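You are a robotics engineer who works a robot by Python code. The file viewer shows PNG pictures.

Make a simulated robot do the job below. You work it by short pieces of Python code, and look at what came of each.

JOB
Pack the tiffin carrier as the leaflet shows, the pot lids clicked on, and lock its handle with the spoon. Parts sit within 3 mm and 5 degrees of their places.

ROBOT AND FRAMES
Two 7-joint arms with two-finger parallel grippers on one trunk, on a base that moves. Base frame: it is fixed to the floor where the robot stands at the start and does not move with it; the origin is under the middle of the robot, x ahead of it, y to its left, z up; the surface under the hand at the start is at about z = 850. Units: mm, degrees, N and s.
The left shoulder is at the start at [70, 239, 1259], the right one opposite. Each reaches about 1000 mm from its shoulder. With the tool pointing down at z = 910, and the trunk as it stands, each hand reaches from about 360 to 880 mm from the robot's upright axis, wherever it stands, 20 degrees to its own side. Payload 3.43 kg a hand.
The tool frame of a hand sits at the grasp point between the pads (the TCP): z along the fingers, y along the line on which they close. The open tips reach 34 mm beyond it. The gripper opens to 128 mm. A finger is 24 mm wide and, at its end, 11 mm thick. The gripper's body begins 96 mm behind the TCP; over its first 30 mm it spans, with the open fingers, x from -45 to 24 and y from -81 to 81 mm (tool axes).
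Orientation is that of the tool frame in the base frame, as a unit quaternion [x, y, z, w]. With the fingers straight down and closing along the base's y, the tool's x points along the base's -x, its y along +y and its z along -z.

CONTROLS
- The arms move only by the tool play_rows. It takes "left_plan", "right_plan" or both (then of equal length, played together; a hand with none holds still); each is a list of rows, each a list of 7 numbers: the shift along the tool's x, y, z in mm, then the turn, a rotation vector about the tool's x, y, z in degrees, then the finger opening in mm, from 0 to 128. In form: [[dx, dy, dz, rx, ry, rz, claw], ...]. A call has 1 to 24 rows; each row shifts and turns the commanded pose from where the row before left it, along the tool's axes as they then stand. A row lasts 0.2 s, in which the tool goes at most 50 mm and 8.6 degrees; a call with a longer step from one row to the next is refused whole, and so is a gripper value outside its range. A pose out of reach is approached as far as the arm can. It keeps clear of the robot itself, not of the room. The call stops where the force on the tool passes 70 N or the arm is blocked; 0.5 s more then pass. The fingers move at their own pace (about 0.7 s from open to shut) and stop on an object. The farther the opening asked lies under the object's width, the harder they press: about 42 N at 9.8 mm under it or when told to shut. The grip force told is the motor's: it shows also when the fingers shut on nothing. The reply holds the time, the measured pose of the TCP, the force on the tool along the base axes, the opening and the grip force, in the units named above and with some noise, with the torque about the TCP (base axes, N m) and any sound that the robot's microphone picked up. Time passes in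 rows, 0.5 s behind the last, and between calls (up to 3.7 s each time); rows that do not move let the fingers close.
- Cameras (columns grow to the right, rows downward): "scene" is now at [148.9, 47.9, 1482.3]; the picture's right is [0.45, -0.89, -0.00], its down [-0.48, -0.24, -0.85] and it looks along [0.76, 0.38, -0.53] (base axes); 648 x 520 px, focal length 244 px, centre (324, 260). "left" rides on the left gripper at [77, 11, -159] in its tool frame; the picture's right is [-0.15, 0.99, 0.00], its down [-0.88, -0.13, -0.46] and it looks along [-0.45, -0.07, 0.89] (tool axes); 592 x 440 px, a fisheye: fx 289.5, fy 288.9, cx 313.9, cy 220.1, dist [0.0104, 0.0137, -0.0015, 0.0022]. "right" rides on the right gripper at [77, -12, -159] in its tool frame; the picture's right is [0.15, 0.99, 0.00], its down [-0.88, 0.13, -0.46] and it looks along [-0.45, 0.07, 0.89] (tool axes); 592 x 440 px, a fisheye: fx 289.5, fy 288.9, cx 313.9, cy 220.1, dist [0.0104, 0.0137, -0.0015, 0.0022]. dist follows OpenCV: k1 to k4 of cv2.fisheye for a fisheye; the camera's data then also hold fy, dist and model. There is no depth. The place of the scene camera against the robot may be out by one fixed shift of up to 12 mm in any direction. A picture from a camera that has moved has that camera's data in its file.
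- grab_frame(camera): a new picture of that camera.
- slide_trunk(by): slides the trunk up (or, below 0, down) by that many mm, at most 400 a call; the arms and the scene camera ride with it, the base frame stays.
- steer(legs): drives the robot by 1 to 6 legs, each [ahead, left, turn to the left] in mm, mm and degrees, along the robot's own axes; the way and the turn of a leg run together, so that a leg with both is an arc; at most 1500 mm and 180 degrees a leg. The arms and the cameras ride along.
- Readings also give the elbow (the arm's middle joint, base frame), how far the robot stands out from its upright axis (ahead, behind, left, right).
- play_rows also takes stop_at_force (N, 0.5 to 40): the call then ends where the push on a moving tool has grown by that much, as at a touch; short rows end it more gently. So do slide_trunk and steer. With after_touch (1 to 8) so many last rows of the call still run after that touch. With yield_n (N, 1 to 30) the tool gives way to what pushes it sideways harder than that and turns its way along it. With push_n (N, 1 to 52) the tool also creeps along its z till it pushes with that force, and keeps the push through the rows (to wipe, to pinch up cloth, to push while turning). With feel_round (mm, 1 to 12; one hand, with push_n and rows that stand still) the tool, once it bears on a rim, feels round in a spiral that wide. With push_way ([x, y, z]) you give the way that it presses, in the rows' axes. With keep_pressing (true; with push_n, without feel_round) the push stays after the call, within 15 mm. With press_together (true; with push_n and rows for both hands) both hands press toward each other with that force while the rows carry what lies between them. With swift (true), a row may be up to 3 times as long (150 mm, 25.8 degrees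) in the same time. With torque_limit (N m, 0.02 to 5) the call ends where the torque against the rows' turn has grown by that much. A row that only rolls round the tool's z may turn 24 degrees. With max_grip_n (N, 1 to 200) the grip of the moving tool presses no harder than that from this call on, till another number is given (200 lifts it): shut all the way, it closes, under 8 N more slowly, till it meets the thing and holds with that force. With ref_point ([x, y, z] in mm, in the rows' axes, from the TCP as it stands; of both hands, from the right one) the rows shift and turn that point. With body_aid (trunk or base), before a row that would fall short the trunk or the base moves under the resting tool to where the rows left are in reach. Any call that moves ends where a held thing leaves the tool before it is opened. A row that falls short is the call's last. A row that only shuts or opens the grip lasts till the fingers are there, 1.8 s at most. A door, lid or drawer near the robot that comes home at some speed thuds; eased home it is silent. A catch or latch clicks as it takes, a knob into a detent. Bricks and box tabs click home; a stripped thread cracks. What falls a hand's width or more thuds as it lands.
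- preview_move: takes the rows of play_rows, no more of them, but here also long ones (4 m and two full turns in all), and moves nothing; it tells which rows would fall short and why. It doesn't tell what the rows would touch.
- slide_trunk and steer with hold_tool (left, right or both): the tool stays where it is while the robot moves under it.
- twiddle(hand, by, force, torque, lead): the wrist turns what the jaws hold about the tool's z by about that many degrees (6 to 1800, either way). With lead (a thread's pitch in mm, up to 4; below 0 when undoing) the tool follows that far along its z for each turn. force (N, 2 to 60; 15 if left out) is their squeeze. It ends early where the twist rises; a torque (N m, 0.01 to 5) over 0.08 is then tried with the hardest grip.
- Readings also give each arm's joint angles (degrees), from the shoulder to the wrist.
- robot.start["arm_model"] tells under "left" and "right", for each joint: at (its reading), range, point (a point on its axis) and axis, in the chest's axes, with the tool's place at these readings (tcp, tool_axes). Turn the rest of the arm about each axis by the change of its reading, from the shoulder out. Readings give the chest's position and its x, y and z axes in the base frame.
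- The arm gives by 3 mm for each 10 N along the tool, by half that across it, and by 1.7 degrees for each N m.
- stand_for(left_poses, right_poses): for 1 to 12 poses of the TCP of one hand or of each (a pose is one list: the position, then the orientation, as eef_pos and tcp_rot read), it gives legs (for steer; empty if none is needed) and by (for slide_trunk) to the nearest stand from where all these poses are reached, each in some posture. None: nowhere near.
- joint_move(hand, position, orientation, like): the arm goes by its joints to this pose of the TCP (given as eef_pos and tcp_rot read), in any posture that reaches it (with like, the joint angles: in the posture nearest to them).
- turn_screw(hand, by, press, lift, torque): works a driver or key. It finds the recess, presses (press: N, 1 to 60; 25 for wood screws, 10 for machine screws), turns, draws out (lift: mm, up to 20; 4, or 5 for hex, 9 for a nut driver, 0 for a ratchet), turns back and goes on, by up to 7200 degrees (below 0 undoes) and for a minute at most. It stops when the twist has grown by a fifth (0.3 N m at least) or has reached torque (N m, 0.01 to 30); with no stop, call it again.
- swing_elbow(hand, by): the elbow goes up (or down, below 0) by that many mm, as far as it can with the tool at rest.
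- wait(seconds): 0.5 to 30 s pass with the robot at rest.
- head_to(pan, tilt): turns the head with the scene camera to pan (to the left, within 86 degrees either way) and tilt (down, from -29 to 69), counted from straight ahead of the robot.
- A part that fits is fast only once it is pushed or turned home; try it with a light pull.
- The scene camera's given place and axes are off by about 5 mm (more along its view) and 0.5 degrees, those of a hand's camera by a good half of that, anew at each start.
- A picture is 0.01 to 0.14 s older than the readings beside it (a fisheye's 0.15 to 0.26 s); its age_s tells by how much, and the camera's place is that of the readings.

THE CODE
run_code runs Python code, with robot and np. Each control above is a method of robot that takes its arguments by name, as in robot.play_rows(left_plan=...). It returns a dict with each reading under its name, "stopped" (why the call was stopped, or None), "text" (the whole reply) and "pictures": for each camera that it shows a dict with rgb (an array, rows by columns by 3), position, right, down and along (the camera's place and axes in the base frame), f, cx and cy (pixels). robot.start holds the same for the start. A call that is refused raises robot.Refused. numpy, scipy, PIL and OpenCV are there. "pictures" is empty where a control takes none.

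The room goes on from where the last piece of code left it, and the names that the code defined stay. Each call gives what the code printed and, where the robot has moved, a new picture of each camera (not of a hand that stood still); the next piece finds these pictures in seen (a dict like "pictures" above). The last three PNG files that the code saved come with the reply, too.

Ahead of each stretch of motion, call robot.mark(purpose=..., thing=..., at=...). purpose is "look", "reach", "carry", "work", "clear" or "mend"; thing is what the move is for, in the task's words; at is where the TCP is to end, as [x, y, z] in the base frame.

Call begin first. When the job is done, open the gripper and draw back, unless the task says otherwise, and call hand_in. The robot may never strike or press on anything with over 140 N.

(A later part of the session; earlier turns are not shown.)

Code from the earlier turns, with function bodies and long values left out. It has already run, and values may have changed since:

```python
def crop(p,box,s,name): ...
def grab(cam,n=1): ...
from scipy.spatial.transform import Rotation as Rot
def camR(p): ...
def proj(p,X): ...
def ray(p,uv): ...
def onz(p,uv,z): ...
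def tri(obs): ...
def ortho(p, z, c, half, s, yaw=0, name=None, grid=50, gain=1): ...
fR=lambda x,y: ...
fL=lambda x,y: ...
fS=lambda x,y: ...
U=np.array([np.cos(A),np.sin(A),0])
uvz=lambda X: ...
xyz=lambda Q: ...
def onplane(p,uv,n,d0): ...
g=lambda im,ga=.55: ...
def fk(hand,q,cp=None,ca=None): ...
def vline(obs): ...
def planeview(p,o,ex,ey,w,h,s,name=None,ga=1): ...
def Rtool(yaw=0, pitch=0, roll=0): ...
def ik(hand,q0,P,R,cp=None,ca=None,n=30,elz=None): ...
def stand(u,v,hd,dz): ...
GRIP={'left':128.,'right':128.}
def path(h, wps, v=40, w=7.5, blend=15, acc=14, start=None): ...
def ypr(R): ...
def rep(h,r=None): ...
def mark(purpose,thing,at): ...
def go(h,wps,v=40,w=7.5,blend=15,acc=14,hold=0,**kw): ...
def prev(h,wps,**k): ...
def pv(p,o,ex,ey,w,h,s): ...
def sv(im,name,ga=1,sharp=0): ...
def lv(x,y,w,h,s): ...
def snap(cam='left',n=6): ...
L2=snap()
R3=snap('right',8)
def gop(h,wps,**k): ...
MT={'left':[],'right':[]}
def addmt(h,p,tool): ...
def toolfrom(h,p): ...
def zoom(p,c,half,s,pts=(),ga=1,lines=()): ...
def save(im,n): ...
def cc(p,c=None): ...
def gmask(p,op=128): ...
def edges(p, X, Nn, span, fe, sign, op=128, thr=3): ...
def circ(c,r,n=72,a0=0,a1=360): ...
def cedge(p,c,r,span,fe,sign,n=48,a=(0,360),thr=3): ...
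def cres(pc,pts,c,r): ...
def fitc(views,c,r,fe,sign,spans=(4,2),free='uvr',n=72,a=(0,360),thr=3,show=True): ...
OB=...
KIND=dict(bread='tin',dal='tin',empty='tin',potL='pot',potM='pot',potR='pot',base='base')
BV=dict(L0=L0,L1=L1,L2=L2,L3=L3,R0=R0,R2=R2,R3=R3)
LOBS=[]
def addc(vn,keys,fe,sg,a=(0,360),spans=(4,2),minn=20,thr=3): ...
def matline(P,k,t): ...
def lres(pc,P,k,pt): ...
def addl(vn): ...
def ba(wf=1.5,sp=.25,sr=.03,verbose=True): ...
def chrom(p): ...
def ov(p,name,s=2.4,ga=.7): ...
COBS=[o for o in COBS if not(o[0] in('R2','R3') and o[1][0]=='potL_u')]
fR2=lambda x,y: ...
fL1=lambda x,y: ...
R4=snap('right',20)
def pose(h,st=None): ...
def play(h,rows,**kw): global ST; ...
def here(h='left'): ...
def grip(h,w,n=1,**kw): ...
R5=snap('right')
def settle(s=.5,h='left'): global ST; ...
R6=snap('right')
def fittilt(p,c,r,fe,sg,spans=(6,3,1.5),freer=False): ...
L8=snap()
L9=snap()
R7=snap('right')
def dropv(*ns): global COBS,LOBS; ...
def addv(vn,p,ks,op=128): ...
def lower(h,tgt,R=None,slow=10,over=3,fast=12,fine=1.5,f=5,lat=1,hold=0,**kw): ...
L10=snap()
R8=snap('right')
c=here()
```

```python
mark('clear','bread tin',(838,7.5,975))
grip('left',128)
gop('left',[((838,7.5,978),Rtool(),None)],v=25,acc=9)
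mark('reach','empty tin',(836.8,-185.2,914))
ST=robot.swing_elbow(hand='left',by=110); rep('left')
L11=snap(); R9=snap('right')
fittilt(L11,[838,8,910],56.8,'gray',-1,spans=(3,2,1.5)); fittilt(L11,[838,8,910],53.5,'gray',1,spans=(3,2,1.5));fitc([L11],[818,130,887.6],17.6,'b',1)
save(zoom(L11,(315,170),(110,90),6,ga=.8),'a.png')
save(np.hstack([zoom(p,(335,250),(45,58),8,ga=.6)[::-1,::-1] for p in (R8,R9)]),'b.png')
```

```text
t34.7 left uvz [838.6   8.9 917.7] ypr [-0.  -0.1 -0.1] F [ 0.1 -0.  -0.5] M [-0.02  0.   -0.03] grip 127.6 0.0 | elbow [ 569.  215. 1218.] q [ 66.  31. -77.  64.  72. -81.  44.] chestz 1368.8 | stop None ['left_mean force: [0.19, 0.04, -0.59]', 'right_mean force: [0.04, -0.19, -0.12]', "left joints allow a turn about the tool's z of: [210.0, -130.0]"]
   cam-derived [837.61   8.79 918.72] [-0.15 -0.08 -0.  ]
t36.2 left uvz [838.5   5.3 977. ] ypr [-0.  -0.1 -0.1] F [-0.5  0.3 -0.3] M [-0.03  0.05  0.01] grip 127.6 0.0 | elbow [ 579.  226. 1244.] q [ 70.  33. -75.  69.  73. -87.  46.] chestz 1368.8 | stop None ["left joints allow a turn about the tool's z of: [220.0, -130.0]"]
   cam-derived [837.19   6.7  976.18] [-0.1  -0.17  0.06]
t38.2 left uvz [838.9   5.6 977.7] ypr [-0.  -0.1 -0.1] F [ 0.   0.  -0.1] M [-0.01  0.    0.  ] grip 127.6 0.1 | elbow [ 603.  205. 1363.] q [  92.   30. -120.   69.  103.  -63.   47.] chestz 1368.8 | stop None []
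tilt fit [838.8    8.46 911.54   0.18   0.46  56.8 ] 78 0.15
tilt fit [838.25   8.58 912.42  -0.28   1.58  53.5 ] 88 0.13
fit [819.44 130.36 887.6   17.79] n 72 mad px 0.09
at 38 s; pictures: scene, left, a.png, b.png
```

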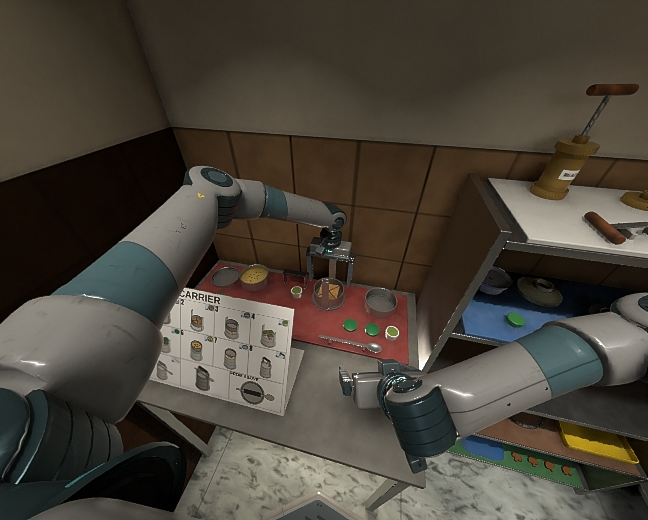

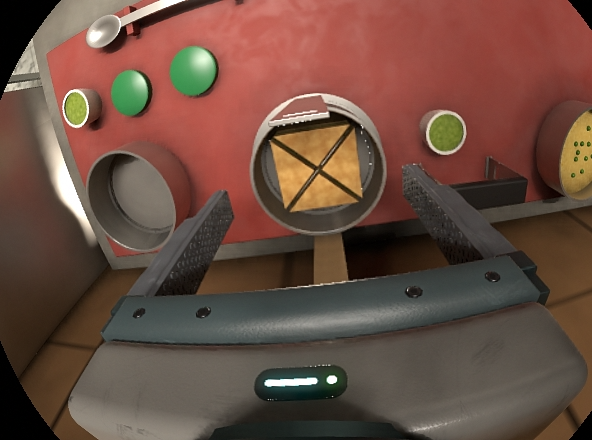

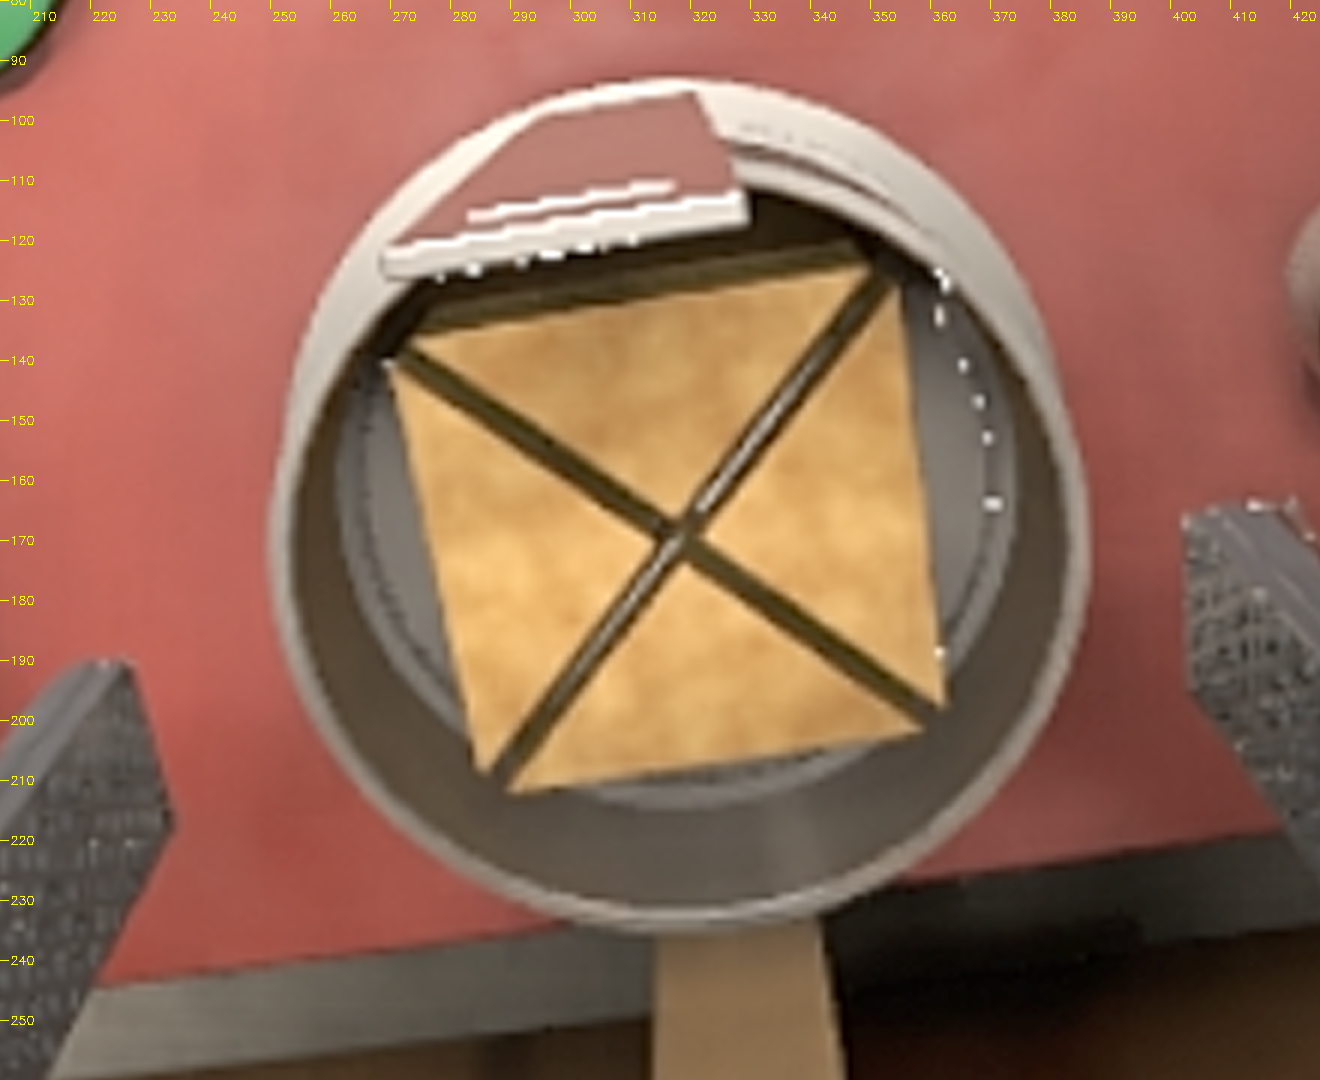

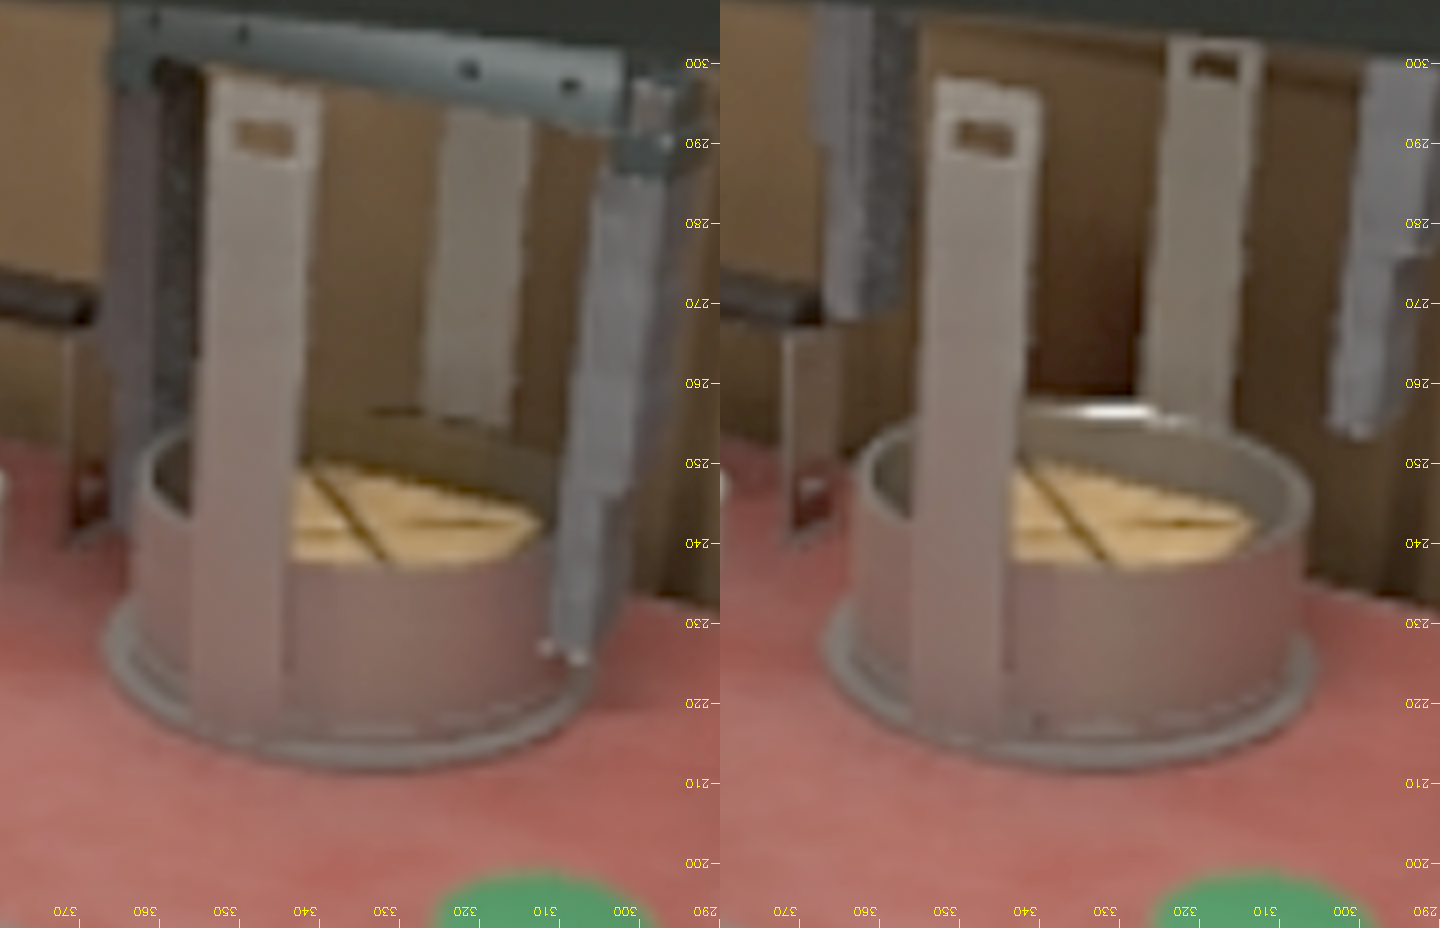

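```python
gop('left',[((837,-165,978),Rtool(),None),((837,-185.2,955),None,None)],v=32,acc=9,blend=12,hold=3)
L12=snap(); fitc([L12],[837,-185,906.2],56.8,'gr',-1); fitc([L12],[837,-185,906.2],53.5,'gray',1,spans=(2.5,1.5));
```

```text
t41.5 left uvz [ 835.8 -184.7  953.9] ypr [0.4 0.1 0.2] F [ 0.1  0.6 -0.2] M [ 0.02 -0.01  0.  ] grip 127.6 0.0 | elbow [ 613.   39. 1322.] q [  86.    8. -118.   50.  105.  -66.   52.] chestz 1368.0 | stop None ['left_mean force: [0.11, 0.08, -0.44]', 'right_mean force: [0.02, 0.02, 0.04]', "left joints allow a turn about the tool's z of: [220.0, -130.0]"]
   cam-derived [ 836.33 -183.33  952.72] [0.36 0.11 0.21]
fit [ 836.   -183.06  906.2    56.69] n 56 mad px 0.1
fit [ 835.48 -182.97  906.2    53.43] n 60 mad px 0.13
at 41 s; pictures: scene, left
```

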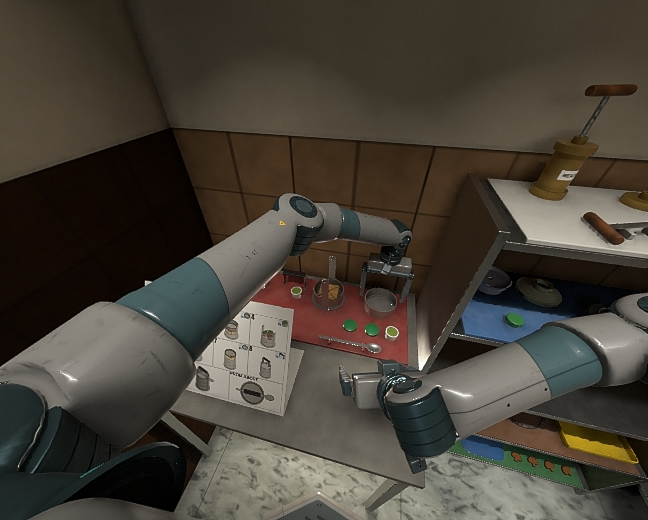

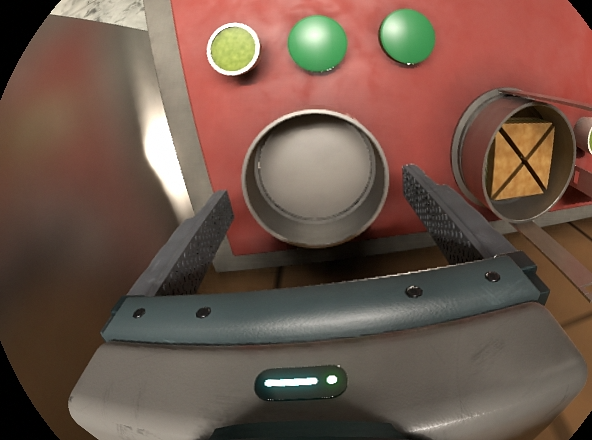

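```python
L12=snap(n=12)
save(zoom(L12,(315,130),(130,125),5.5,ga=.8),'a.png')
gop('left',[((836,-183.3,914),Rtool(),None)],v=9,acc=5,hold=1)
grip('left',100,max_grip_n=30)
L13=snap(); fittilt(L13,here()-[0,0,8.5],56.8,'gr',-1);
```

```text
t43.0 left uvz [ 836.  -185.4  915. ] ypr [-0.1  0.1  0.2] F [0.4 0.2 0.1] M [0.   0.01 0.02] grip 127.6 0.0 | elbow [ 605.   27. 1294.] q [  82.    6. -117.   45.  104.  -64.   49.] chestz 1368.0 | stop None ["left joints allow a turn about the tool's z of: [220.0, -130.0]"]
   cam-derived [ 836.14 -185.95  913.91] [-0.12  0.01  0.1 ]
t43.9 left uvz [ 836.6 -185.2  915.4] ypr [-0.1  0.   0.3] F [ 1.  -0.8  0.1] M [ 0.01  0.01 -0.02] grip 113.3 20.7 | elbow [ 606.   24. 1291.] q [  82.    6. -117.   45.  104.  -65.   49.] chestz 1368.0 | stop None ['left_mean force: [0.5, -0.07, 0.15]', 'right_mean force: [-0.09, -0.05, 0.01]', "left joints allow a turn about the tool's z of: [220.0, -130.0]"]
   cam-derived [ 837.19 -185.11  914.61] [-0.11 -0.05  0.23]
tilt fit [ 837.08 -184.87  904.77   -2.51    1.67   56.8 ] 70 0.2
at 44 s; pictures: scene, left, a.png
```

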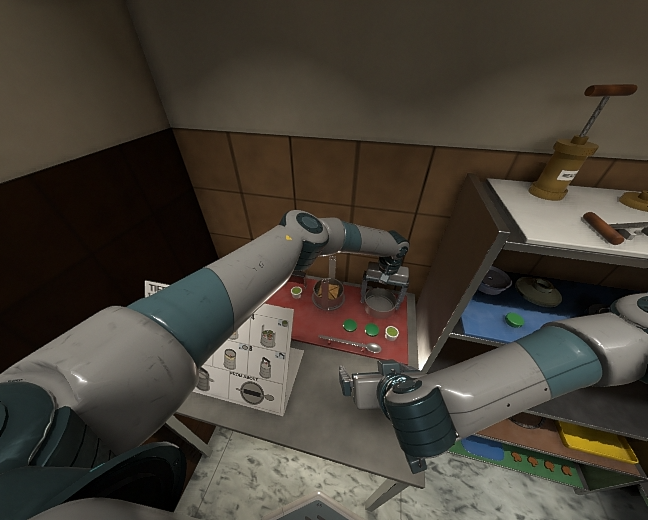

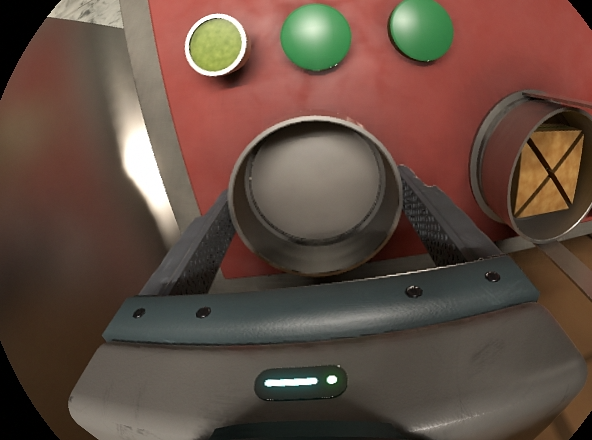

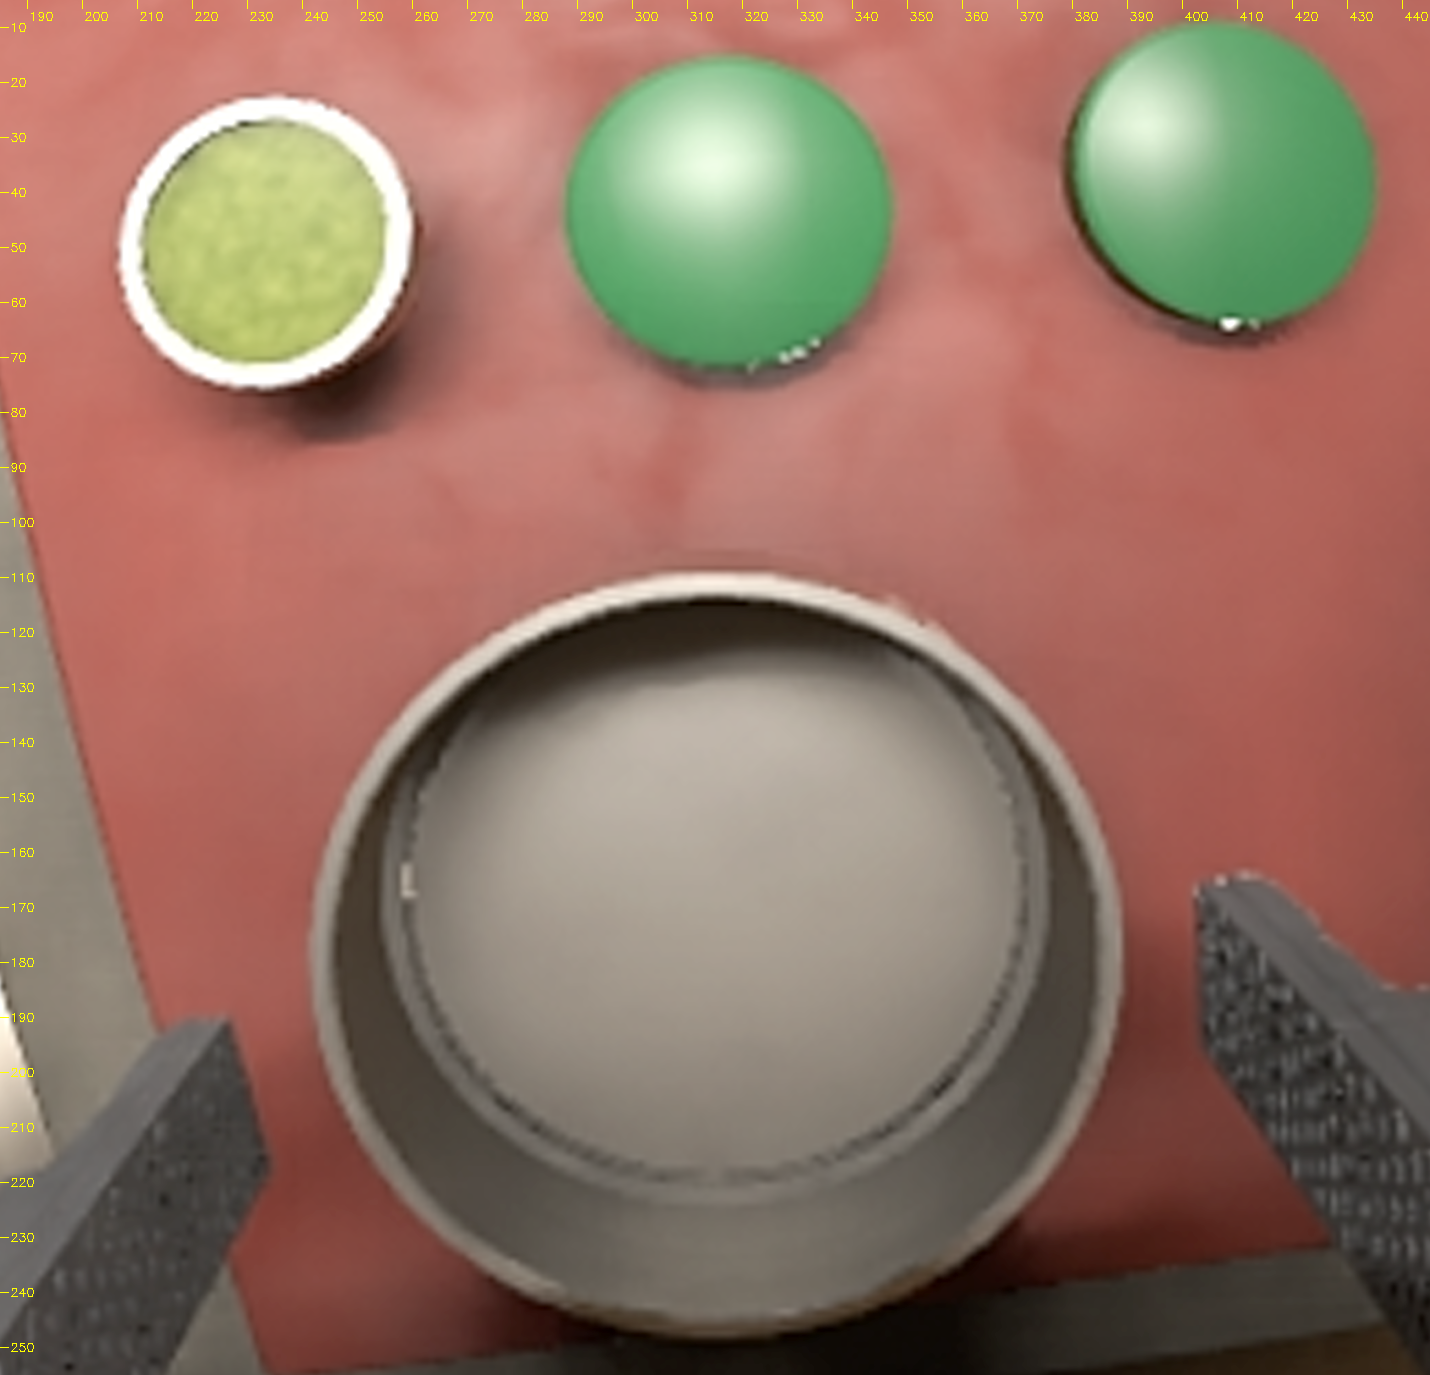

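```python
for n,p in dict(L9=L9,L10=L10,L11=L11,L12=L12,L13=L13).items():
    print(n,uvz(toolfrom('left',p)[0])); p['op']=114
    fitc([p],[724,-232,887.6],17.6,'b',1);fitc([p],[728,-166,870],23.5,'gr',-1);fitc([p],[728,-90,870],23.5,'gr',-1)
for p in (R3,R4,R5,R6,R7,R8,R9): print(uvz(p['position']),end=' '); fitc([p],[728,-166,870],23.5,'gr',-1,a=(-60,80),free='uv')
print('pot outer');fitc([L12],[724,-231,887.6],21,'b',-1,spans=(2,1.5))
print('floor');fitc([L12],[836,-183,867],53.5,'gray',-1,spans=(2.5,1.5),a=(-100,100),free='z');fitc([L12],[836,-183,863],49,'gray',-1,spans=(2.5,1.5),a=(-100,100),free='r');
for k in(fR2(645,812),): pass
save(zoom(R9,(280,180),(70,35),11,ga=.7,lines=[proj(cc(R9),circ(c,r,73,0,359.9)[0]) for c,r in[([728,-166,870],23.5),([728,-166,860],23.5),([724,-232,888],21),([724,-232,860],21)]])[::-1,::-1],'a.png')
```

```text
L9 [ 836.49    7.26 1094.87]
fit [ 724.   -232.21  887.6    17.71] n 72 mad px 0.08
fit [ 729.13 -167.62  870.     24.18] n 72 mad px 0.14
fit [728.5  -93.33 870.    23.89] n 72 mad px 0.05
L10 [838.12   8.6  919.19]
fit [ 724.64 -230.68  887.6    17.7 ] n 72 mad px 0.09
fit [ 729.67 -167.42  870.     23.75] n 72 mad px 0.08
fit [729.03 -92.68 870.    23.79] n 72 mad px 0.07
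L11 [839.35   5.87 978.21]
fit [ 725.23 -231.68  887.6    17.65] n 72 mad px 0.06
fit [ 730.29 -167.99  870.     23.86] n 72 mad px 0.09
fit [729.59 -93.14 870.    23.88] n 72 mad px 0.11
L12 [ 836.33 -183.33  952.72]
fit [ 724.08 -230.02  887.6    17.57] n 72 mad px 0.11
fit [ 729.21 -166.59  870.     23.58] n 72 mad px 0.04
fit [728.53 -92.41 870.    23.72] n 72 mad px 0.1
L13 [ 837.19 -185.11  914.61]
fit [ 724.97 -232.44  887.6    17.6 ] n 72 mad px 0.08
fit [ 730.17 -168.99  870.     23.6 ] n 66 mad px 0.05
fit [729.45 -94.69 870.    23.73] n 55 mad px 0.06
[ 347.01 -230.51 1122.8 ] fit [ 729.6  -167.35  870.     23.5 ] n 72 mad px 0.02
[ 346.93 -230.39 1122.9 ] fit [ 729.57 -167.11  870.     23.5 ] n 72 mad px 0.02
[ 346.83 -230.88 1122.8 ] fit [ 729.59 -166.94  870.     23.5 ] n 72 mad px 0.02
[ 346.99 -230.1  1122.8 ] fit [ 729.61 -166.41  870.     23.5 ] n 72 mad px 0.02
[ 347.03 -230.41 1122.9 ] fit [ 729.54 -167.08  870.     23.5 ] n 72 mad px 0.01
[ 347.19 -230.65 1122.7 ] fit [ 729.47 -167.19  870.     23.5 ] n 72 mad px 0.01
[ 346.91 -230.49 1122.9 ] fit [ 729.76 -166.76  870.     23.5 ] n 72 mad px 0.02
pot outer
fit [ 724.15 -229.92  887.6    20.74] n 72 mad px 0.09
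floor
fit [ 836.   -183.    869.21   53.5 ] n 71 mad px 0.16
fit [ 836.   -183.    863.     49.96] n 70 mad px 0.26
at 44 s; pictures: a.png
```

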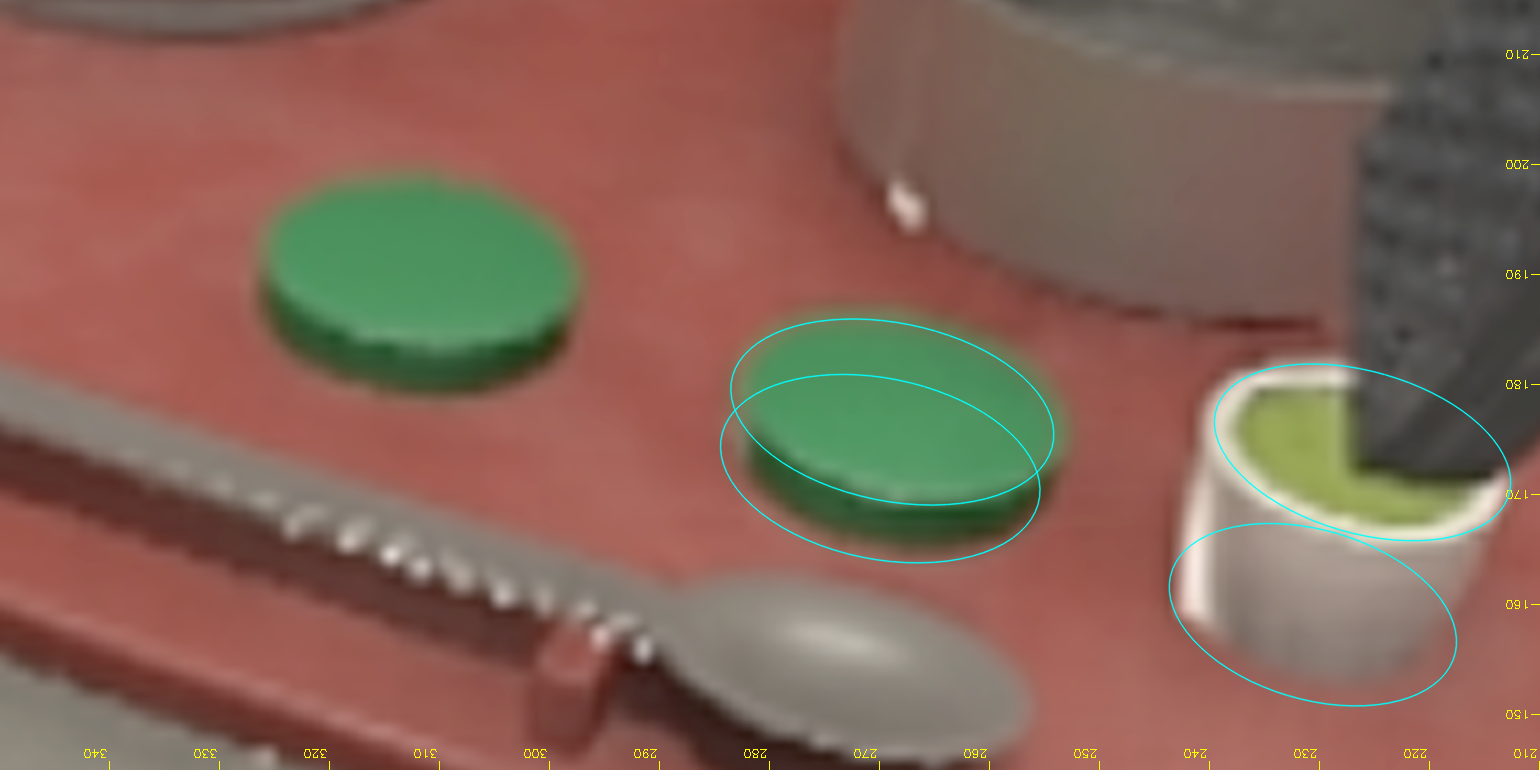

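```python
def meas(h):
    P1,R1_=toolfrom(h,robot.grab_frame(camera=h)['pictures'][h]); P2,R2_=np.array(ST[h+'_eef_pos'],float),Rot.from_quat(ST[h+'_tcp_rot']).as_matrix()
    return (P1+P2)/2,Rot.from_matrix([R1_,R2_]).mean().as_matrix()
CMD={'left':(xyz([835.9,-184.8,914.5]),Rtool(0,0,.1)),'right':meas('right')}
def pose(h,st=None):
    if st is None: return CMD[h]
    return np.array(st[h+'_eef_pos'],float),Rot.from_quat(st[h+'_tcp_rot']).as_matrix()
def blendcmd(h,a):
    P_,R_=CMD[h]; Pm,Rm=meas(h)
    print('   cmd',uvz(P_),ypr(R_),'meas-cmd',uvz(Pm-P_),ypr(Rm)-ypr(R_))
    CMD[h]=(P_+a*(Pm-P_),R_@Rot.from_rotvec(a*Rot.from_matrix(R_.T@Rm).as_rotvec()).as_matrix())
def play(h,rows,al=None,**kw):
    global ST
    P_,R_=CMD[h]; tr=[(P_,R_)]
    for r in rows:
        for k in range(1,21): tr.append((P_+R_@np.array(r[:3])*k/20,R_@Rot.from_rotvec(np.array(r[3:6])*k/20,degrees=True).as_matrix()))
        P_,R_=tr[-1]
    for i in range(0,len(rows),24):
        ST=robot.play_rows(**{h+'_plan':rows[i:i+24]},**kw)
        if ST['stopped']: break
    if ST['stopped']:
        Pm,Rm=meas(h); P_,R_=min(tr,key=lambda t:np.linalg.norm(t[0]-Pm))
    CMD[h]=(P_,R_); GRIP[h]=rows[-1][6]; rep(h)
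    if al is None: al=.25 if np.linalg.norm(ST[h+'_force'])<3.5 and np.abs(np.array(rows)[:,:3]).sum()>0 and np.abs(rows[-1][:3]).sum()==0 else 0
    blendcmd(h,al); return ST
def rep(h,r=None):
    r=ST if r is None else r
    P,R=pose(h,r)
    extra=[l for l in r['text'].split('\n') if not l.startswith(('left_','right_','time_s','trunk t','robot x','stands out','chest','head pan','left joints allow','right joints allow'))]
    mf=r.get(h+'_mean force')
    print(f"t{r['time_s']} {h} uvz",uvz(P).round(1),'F',uvz(r[h+'_force']).round(1),'meanF',None if mf is None else uvz(mf).round(1),'M',uvz(r[h+'_moment']).round(2),'grip',r[h+'_grip_width'],r[h+'_gripper_force'],'| elbow',uvz(r[h+'_elbow']).round(),'q',np.round(r[h+'_joint angles']),extra)
def settle(s=.5,h='left',al=.25):
    global ST
    ST=robot.wait(seconds=s); rep(h); blendcmd(h,al)
LM={'potR':([724.4,-231.7,887.6],17.6,'b',1),'potM':([818.6,130,887.6],17.6,'b',1),'potL':([703.2,468.5,887.6],17.6,'b',1),'lidA':([729.6,-168,870],23.7,'gr',-1),'lidB':([729,-93.5,870],23.7,'gr',-1)}
def lmerr(p,ks):
    out=[]
    for k in ks:
        c,r,fe,sg=LM[k]
        try: x,ob=fitc([p],c,r,fe,sg,show=False)
        except Exception: continue
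        if len(ob[0][1])>45: print('   lm',k,(x[:2]-c[:2]).round(2),'r',x[3].round(2)); out.append(x[:2]-c[:2])
    return np.mean(out,0) if out else None
mark('carry','empty tin',(838,8,959))
gop('left',[((836,-180,1000),Rtool(),None),((837,-110,1108),None,None),((838,3,1112),None,None),((838,8,1090),None,None)],v=30,acc=8,blend=20,hold=3)
L14=snap(); L14['op']=114; lmerr(L14,['potR','potM','lidA','lidB']); print(uvz(toolfrom('left',L14)[0])); fitc([L14],here()-[0,0,8.7],56.8,'gr',-1);print('inner edge',uvz(onz(cc(L14),(305,104.2),1020)))
save(zoom(L14,(315,115),(60,35),8,ga=1.2),'a.png')
```

```text
t48.4 left uvz [ 838.6    8.3 1091.7] F [-0.2  0.4 -1.9] meanF [ 0.1  0.2 -0.9] M [-0.06  0.02  0.  ] grip 113.3 24.8 | elbow [ 595.  227. 1427.] q [ 101.   33. -118.   75.  105.  -72.   48.] []
   cmd [ 838.    8. 1090.] [ 0. -0.  0.] meas-cmd [ 0.19 -0.04  0.8 ] [-0.17 -0.12 -0.16]
   lm potR [-0.84 -2.68] r 17.67
   lm potM [-0.3  -3.13] r 17.69
   lm lidA [-0.76 -1.94] r 24.13
   lm lidB [-0.67 -2.17] r 23.91
[ 837.8     7.63 1089.91]
fit [ 836.47    7.53 1081.5    55.77] n 52 mad px 0.42
inner edge [ 778.18    8.06 1020.  ]
at 48 s; pictures: scene, left, a.png
```

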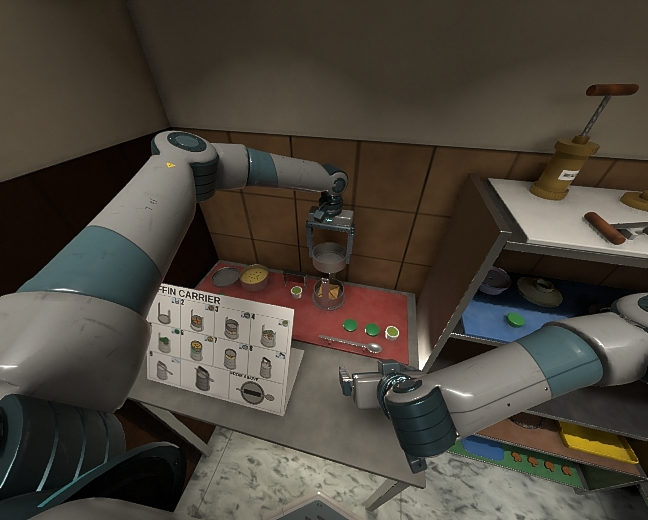

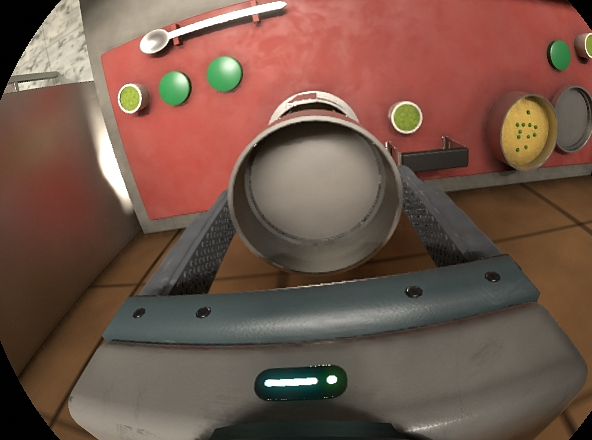

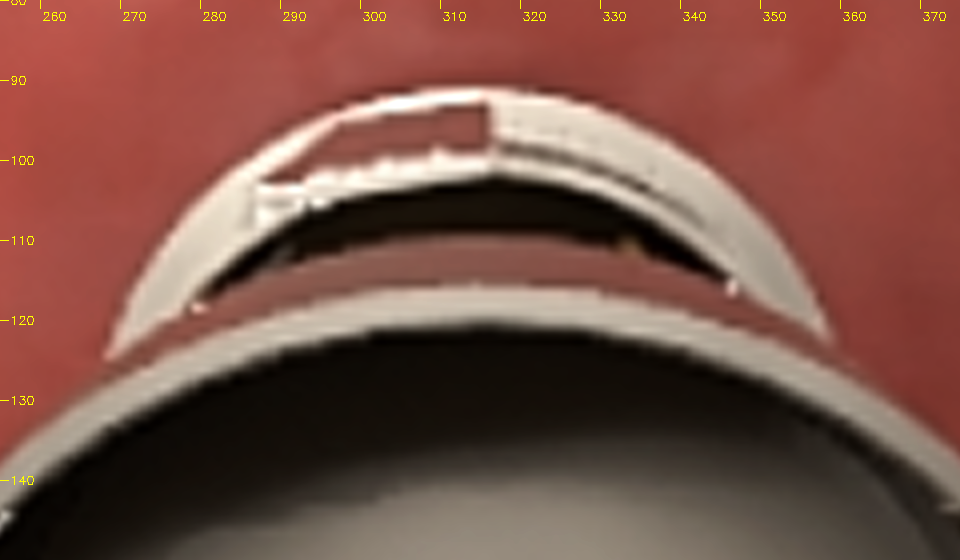

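```python
lower('left',(838.1,8,958),Rtool(),fast=14,slow=10,over=4)
L15=snap(); R10=snap('right'); L15['op']=114; lmerr(L15,['potR','potM','lidA','lidB']); fittilt(L15,here()-[0,0,8.5],53.5,'gray',1,spans=(3,2,1.5))
save(zoom(R10,(335,255),(50,52),9,ga=.6)[::-1,::-1],'a.png')
```

```text
t55.8 left uvz [839.3   6.7 959.1] F [-0.2 -0.4  1.4] meanF None M [ 0.11 -0.    0.03] grip 113.3 25.1 | elbow [ 604.  203. 1349.] q [  90.   30. -120.   68.  102.  -62.   46.] ["stopped in row 19 (left hand): the force on the tool changed by as much as was asked; the commanded pose now lies on the row's line, as far along as the tool got"]
   cmd [838.1    8.   959.11] [ 0. -0.  0.] meas-cmd [ 0.79 -0.72 -0.01] [-0.06 -0.09  0.11]
   lm potR [ 0.37 -1.04] r 17.7
   lm potM [ 0.27 -0.92] r 17.71
   lm lidA [ 0.34 -0.96] r 23.87
   lm lidB [ 0.21 -0.55] r 23.86
tilt fit [837.73   7.89 950.93   0.97  -2.96  53.5 ] 59 0.28
at 56 s; pictures: scene, left, a.png
```

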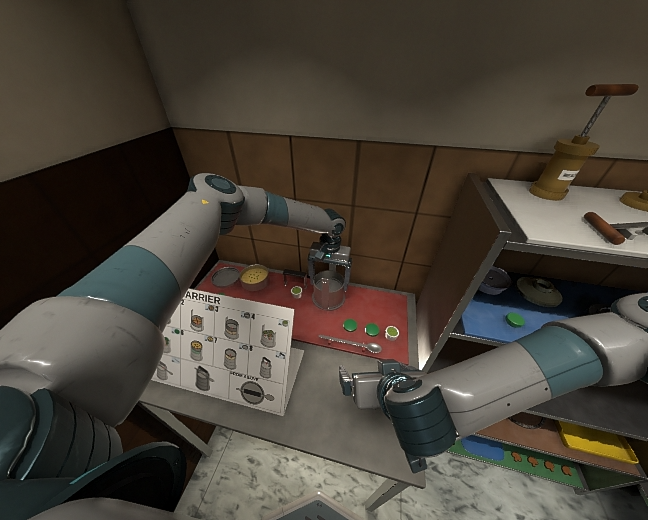

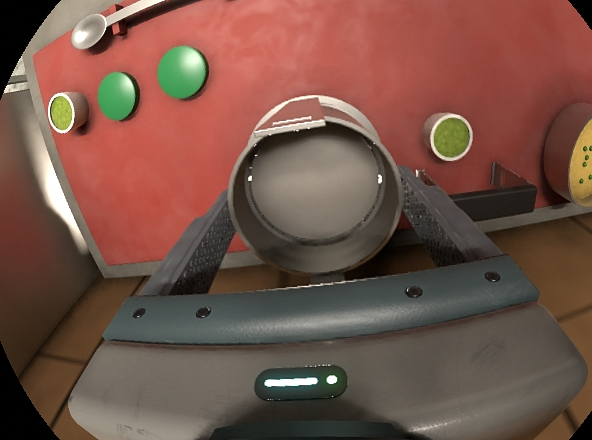

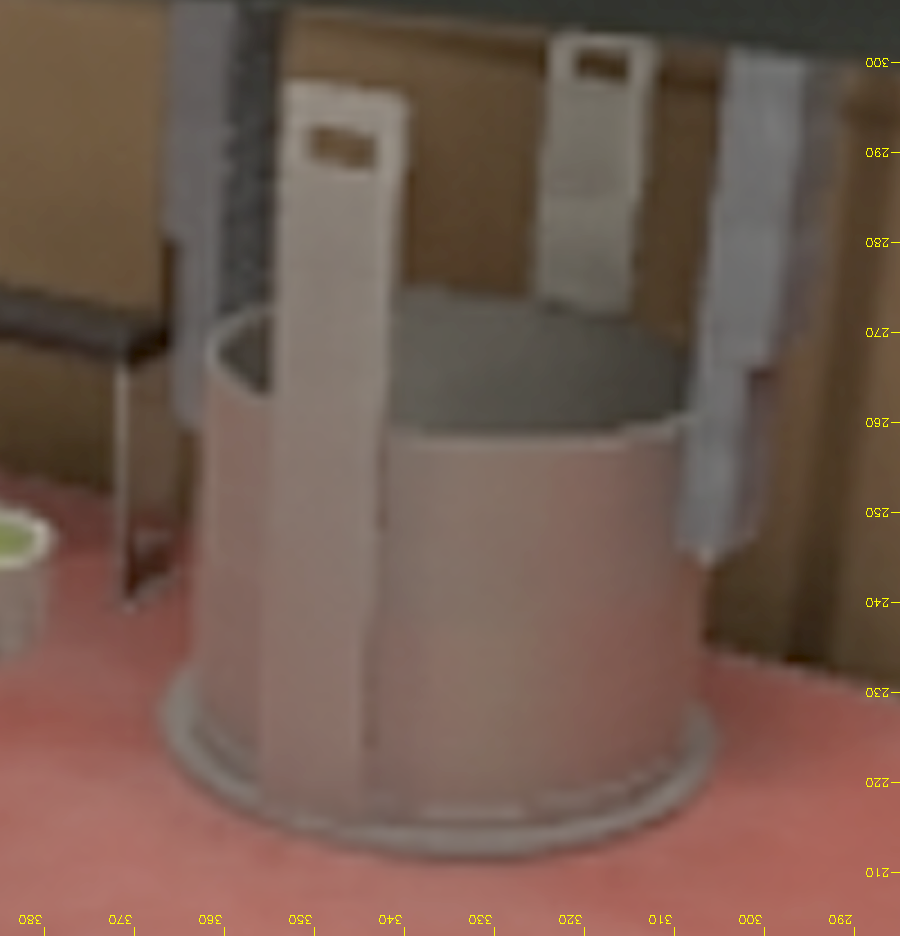

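```python
mark('clear','empty tin',(838,8,1005))
grip('left',128)
mark('reach','pot',(724.4,-226.7,906))
gop('left',[((838,8,1012),Rtool(),128),((832,-105,1012),Rtool(-8),80),((735,-222,985),Rtool(-85),66),((724.4,-226.7,938),Rtool(-90),66)],v=34,w=8.2,acc=8,blend=10,hold=3)
L16=snap(); L16['op']=66; lmerr(L16,['potR','lidA','lidB']); print(uvz(toolfrom('left',L16)[0]))
```

```text
t56.4 left uvz [838.2   7.4 957.9] F [-0.5  0.5  0.4] meanF [-0.3 -0.3  0.6] M [-0.01 -0.01  0.04] grip 128.1 0.0 | elbow [ 604.  204. 1349.] q [  90.   30. -120.   68.  102.  -62.   46.] []
   cmd [838.1    8.   959.11] [ 0. -0.  0.] meas-cmd [ 0.07 -0.8  -1.62] [-0.13 -0.1   0.11]
t61.8 left uvz [ 725.4 -227.4  939.2] F [-0.1  0.3  0.4] meanF [ 0.  -0.1 -0.3] M [-0.03 -0.03 -0.01] grip 65.2 0.1 | elbow [ 614.   59. 1325.] q [  85.   11. -115.   74.   93.  -64.  -14.] []
   cmd [ 724.4 -226.7  938. ] [-90.  -0.   0.] meas-cmd [1.55 0.09 0.18] [ 0.07 -0.01 -0.26]
   lm potR [0.69 0.48] r 17.72
   lm lidA [0.8  0.11] r 23.64
[ 726.46 -225.83  937.16]
at 62 s; pictures: scene, left
```

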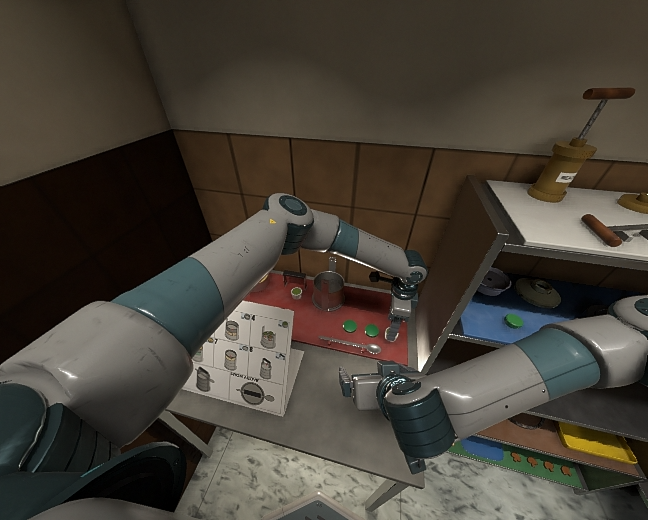

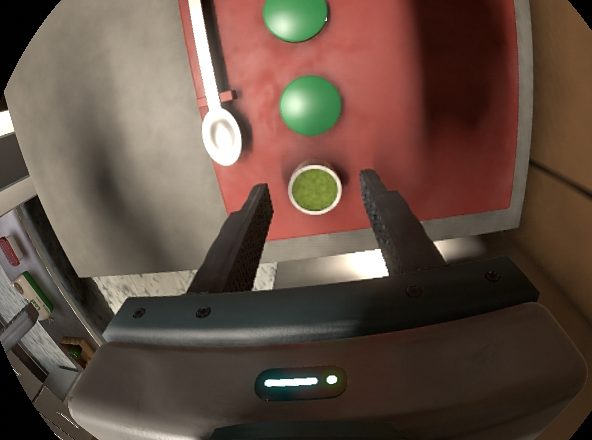

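```python
gop('left',[((724.2,-226.7,906),Rtool(-90),56)],v=10,acc=5)
grip('left',30,max_grip_n=16)
def inhand(p,c0,r,fe,sg,free='uvr',spans=(4,2),a=(0,360)):
    P_,R_=toolfrom('left',p); x,ob=fitc([p],uvz(P_+R_@np.array(c0,float)),r,fe,sg,free=free,show=False,spans=spans,a=a)
    t=R_.T@(xyz(x[:3])-P_); print('   in hand',t,'r',x[3].round(2),'n',len(ob[0][1])); return t
L17=snap();L17['op']=44; t=inhand(L17,[-5,0,18.4],17.6,'b',1); inhand(L17,[-5,0,18.4],17.65,'b',1,'uvz')
C0=np.array([838,8.]); RP=28.2
PP={1:C0+RP*np.array([0,-1]),2:C0+RP*np.array([-.866,.5]),3:C0+RP*np.array([.866,.5])}; YW={1:-90,2:-30,3:30}
def tcpfor(c,t,yaw): return np.array(c[:2])-uvz(Rtool(yaw)@t)[:2]
q=tcpfor(PP[1],t,-90); print(q)
assert 38<ST['left_grip_width']<43
mark('carry','pot',(*q,954))
gop('left',[((728,-222,950),None,None),((825,-125,1020),None,None),((*q,1022),None,None),((*q,1004),None,None)],v=26,acc=7,blend=10,hold=3)
L18=snap(); L18['op']=44; lmerr(L18,['potM','lidA','lidB']); print(uvz(toolfrom('left',L18)[0])); inhand(L18,[-5,0,18.4],17.6,'b',1)
x,ob=fitc([L18],[838,8,950.6],53.5,'gray',1,spans=(3,1.5));x,ob2=fitc([L18],[838,8,950.6],56.8,'gray',-1,spans=(3,1.5))
save(zoom(L18,(315,150),(100,90),6,pts=np.vstack([ob[0][1],ob2[0][1]]),ga=.8),'a.png')
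```

```text
t63.1 left uvz [ 725.2 -228.   905.6] F [-0.4 -0.2 -0.1] meanF None M [ 0.01 -0.01  0.03] grip 56.8 0.1 | elbow [ 609.   54. 1300.] q [  82.   10. -116.   72.   90.  -62.  -15.] []
   cmd [ 724.2 -226.7  906. ] [-90.  -0.   0.] meas-cmd [ 0.59 -0.63 -0.59] [-0.03  0.25  0.09]
t64.6 left uvz [ 725.4 -228.2  905.5] F [ 0.1  0.7 -0.1] meanF [0.1 0.2 0.2] M [-0.01 -0.03  0.01] grip 40.3 14.0 | elbow [ 608.   55. 1301.] q [  82.   10. -116.   72.   91.  -62.  -15.] []
   cmd [ 724.2 -226.7  906. ] [-90.  -0.   0.] meas-cmd [ 0.5  -0.43 -0.92] [-0.02  0.23 -0.16]
   in hand [-7.07  0.01 18.41] r 17.74 n 64
   in hand [-6.67  0.06 17.54] r 17.65 n 64
[837.99 -13.13]
t69.0 left uvz [ 837.9  -10.7 1003.1] F [-0.1  0.2 -1.1] meanF [ 0.3  0.1 -0.5] M [-0.02 -0.02  0.01] grip 40.3 13.5 | elbow [ 606.  208. 1356.] q [  90.   31. -112.   70.   98.  -69.  -41.] []
   cmd [ 837.99  -13.13 1004.  ] [-90.  -0.   0.] meas-cmd [ 0.13  2.64 -1.21] [-0.    0.36 -0.1 ]
   lm potM [-0.08 -0.44] r 17.71
[ 838.33  -10.33 1002.47]
   in hand [-7.07  0.04 18.41] r 17.76 n 63
fit [838.06   9.35 950.6   53.29] n 50 mad px 0.36
fit [837.97   7.99 950.6   56.98] n 43 mad px 0.2
at 69 s; pictures: scene, left, a.png
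```

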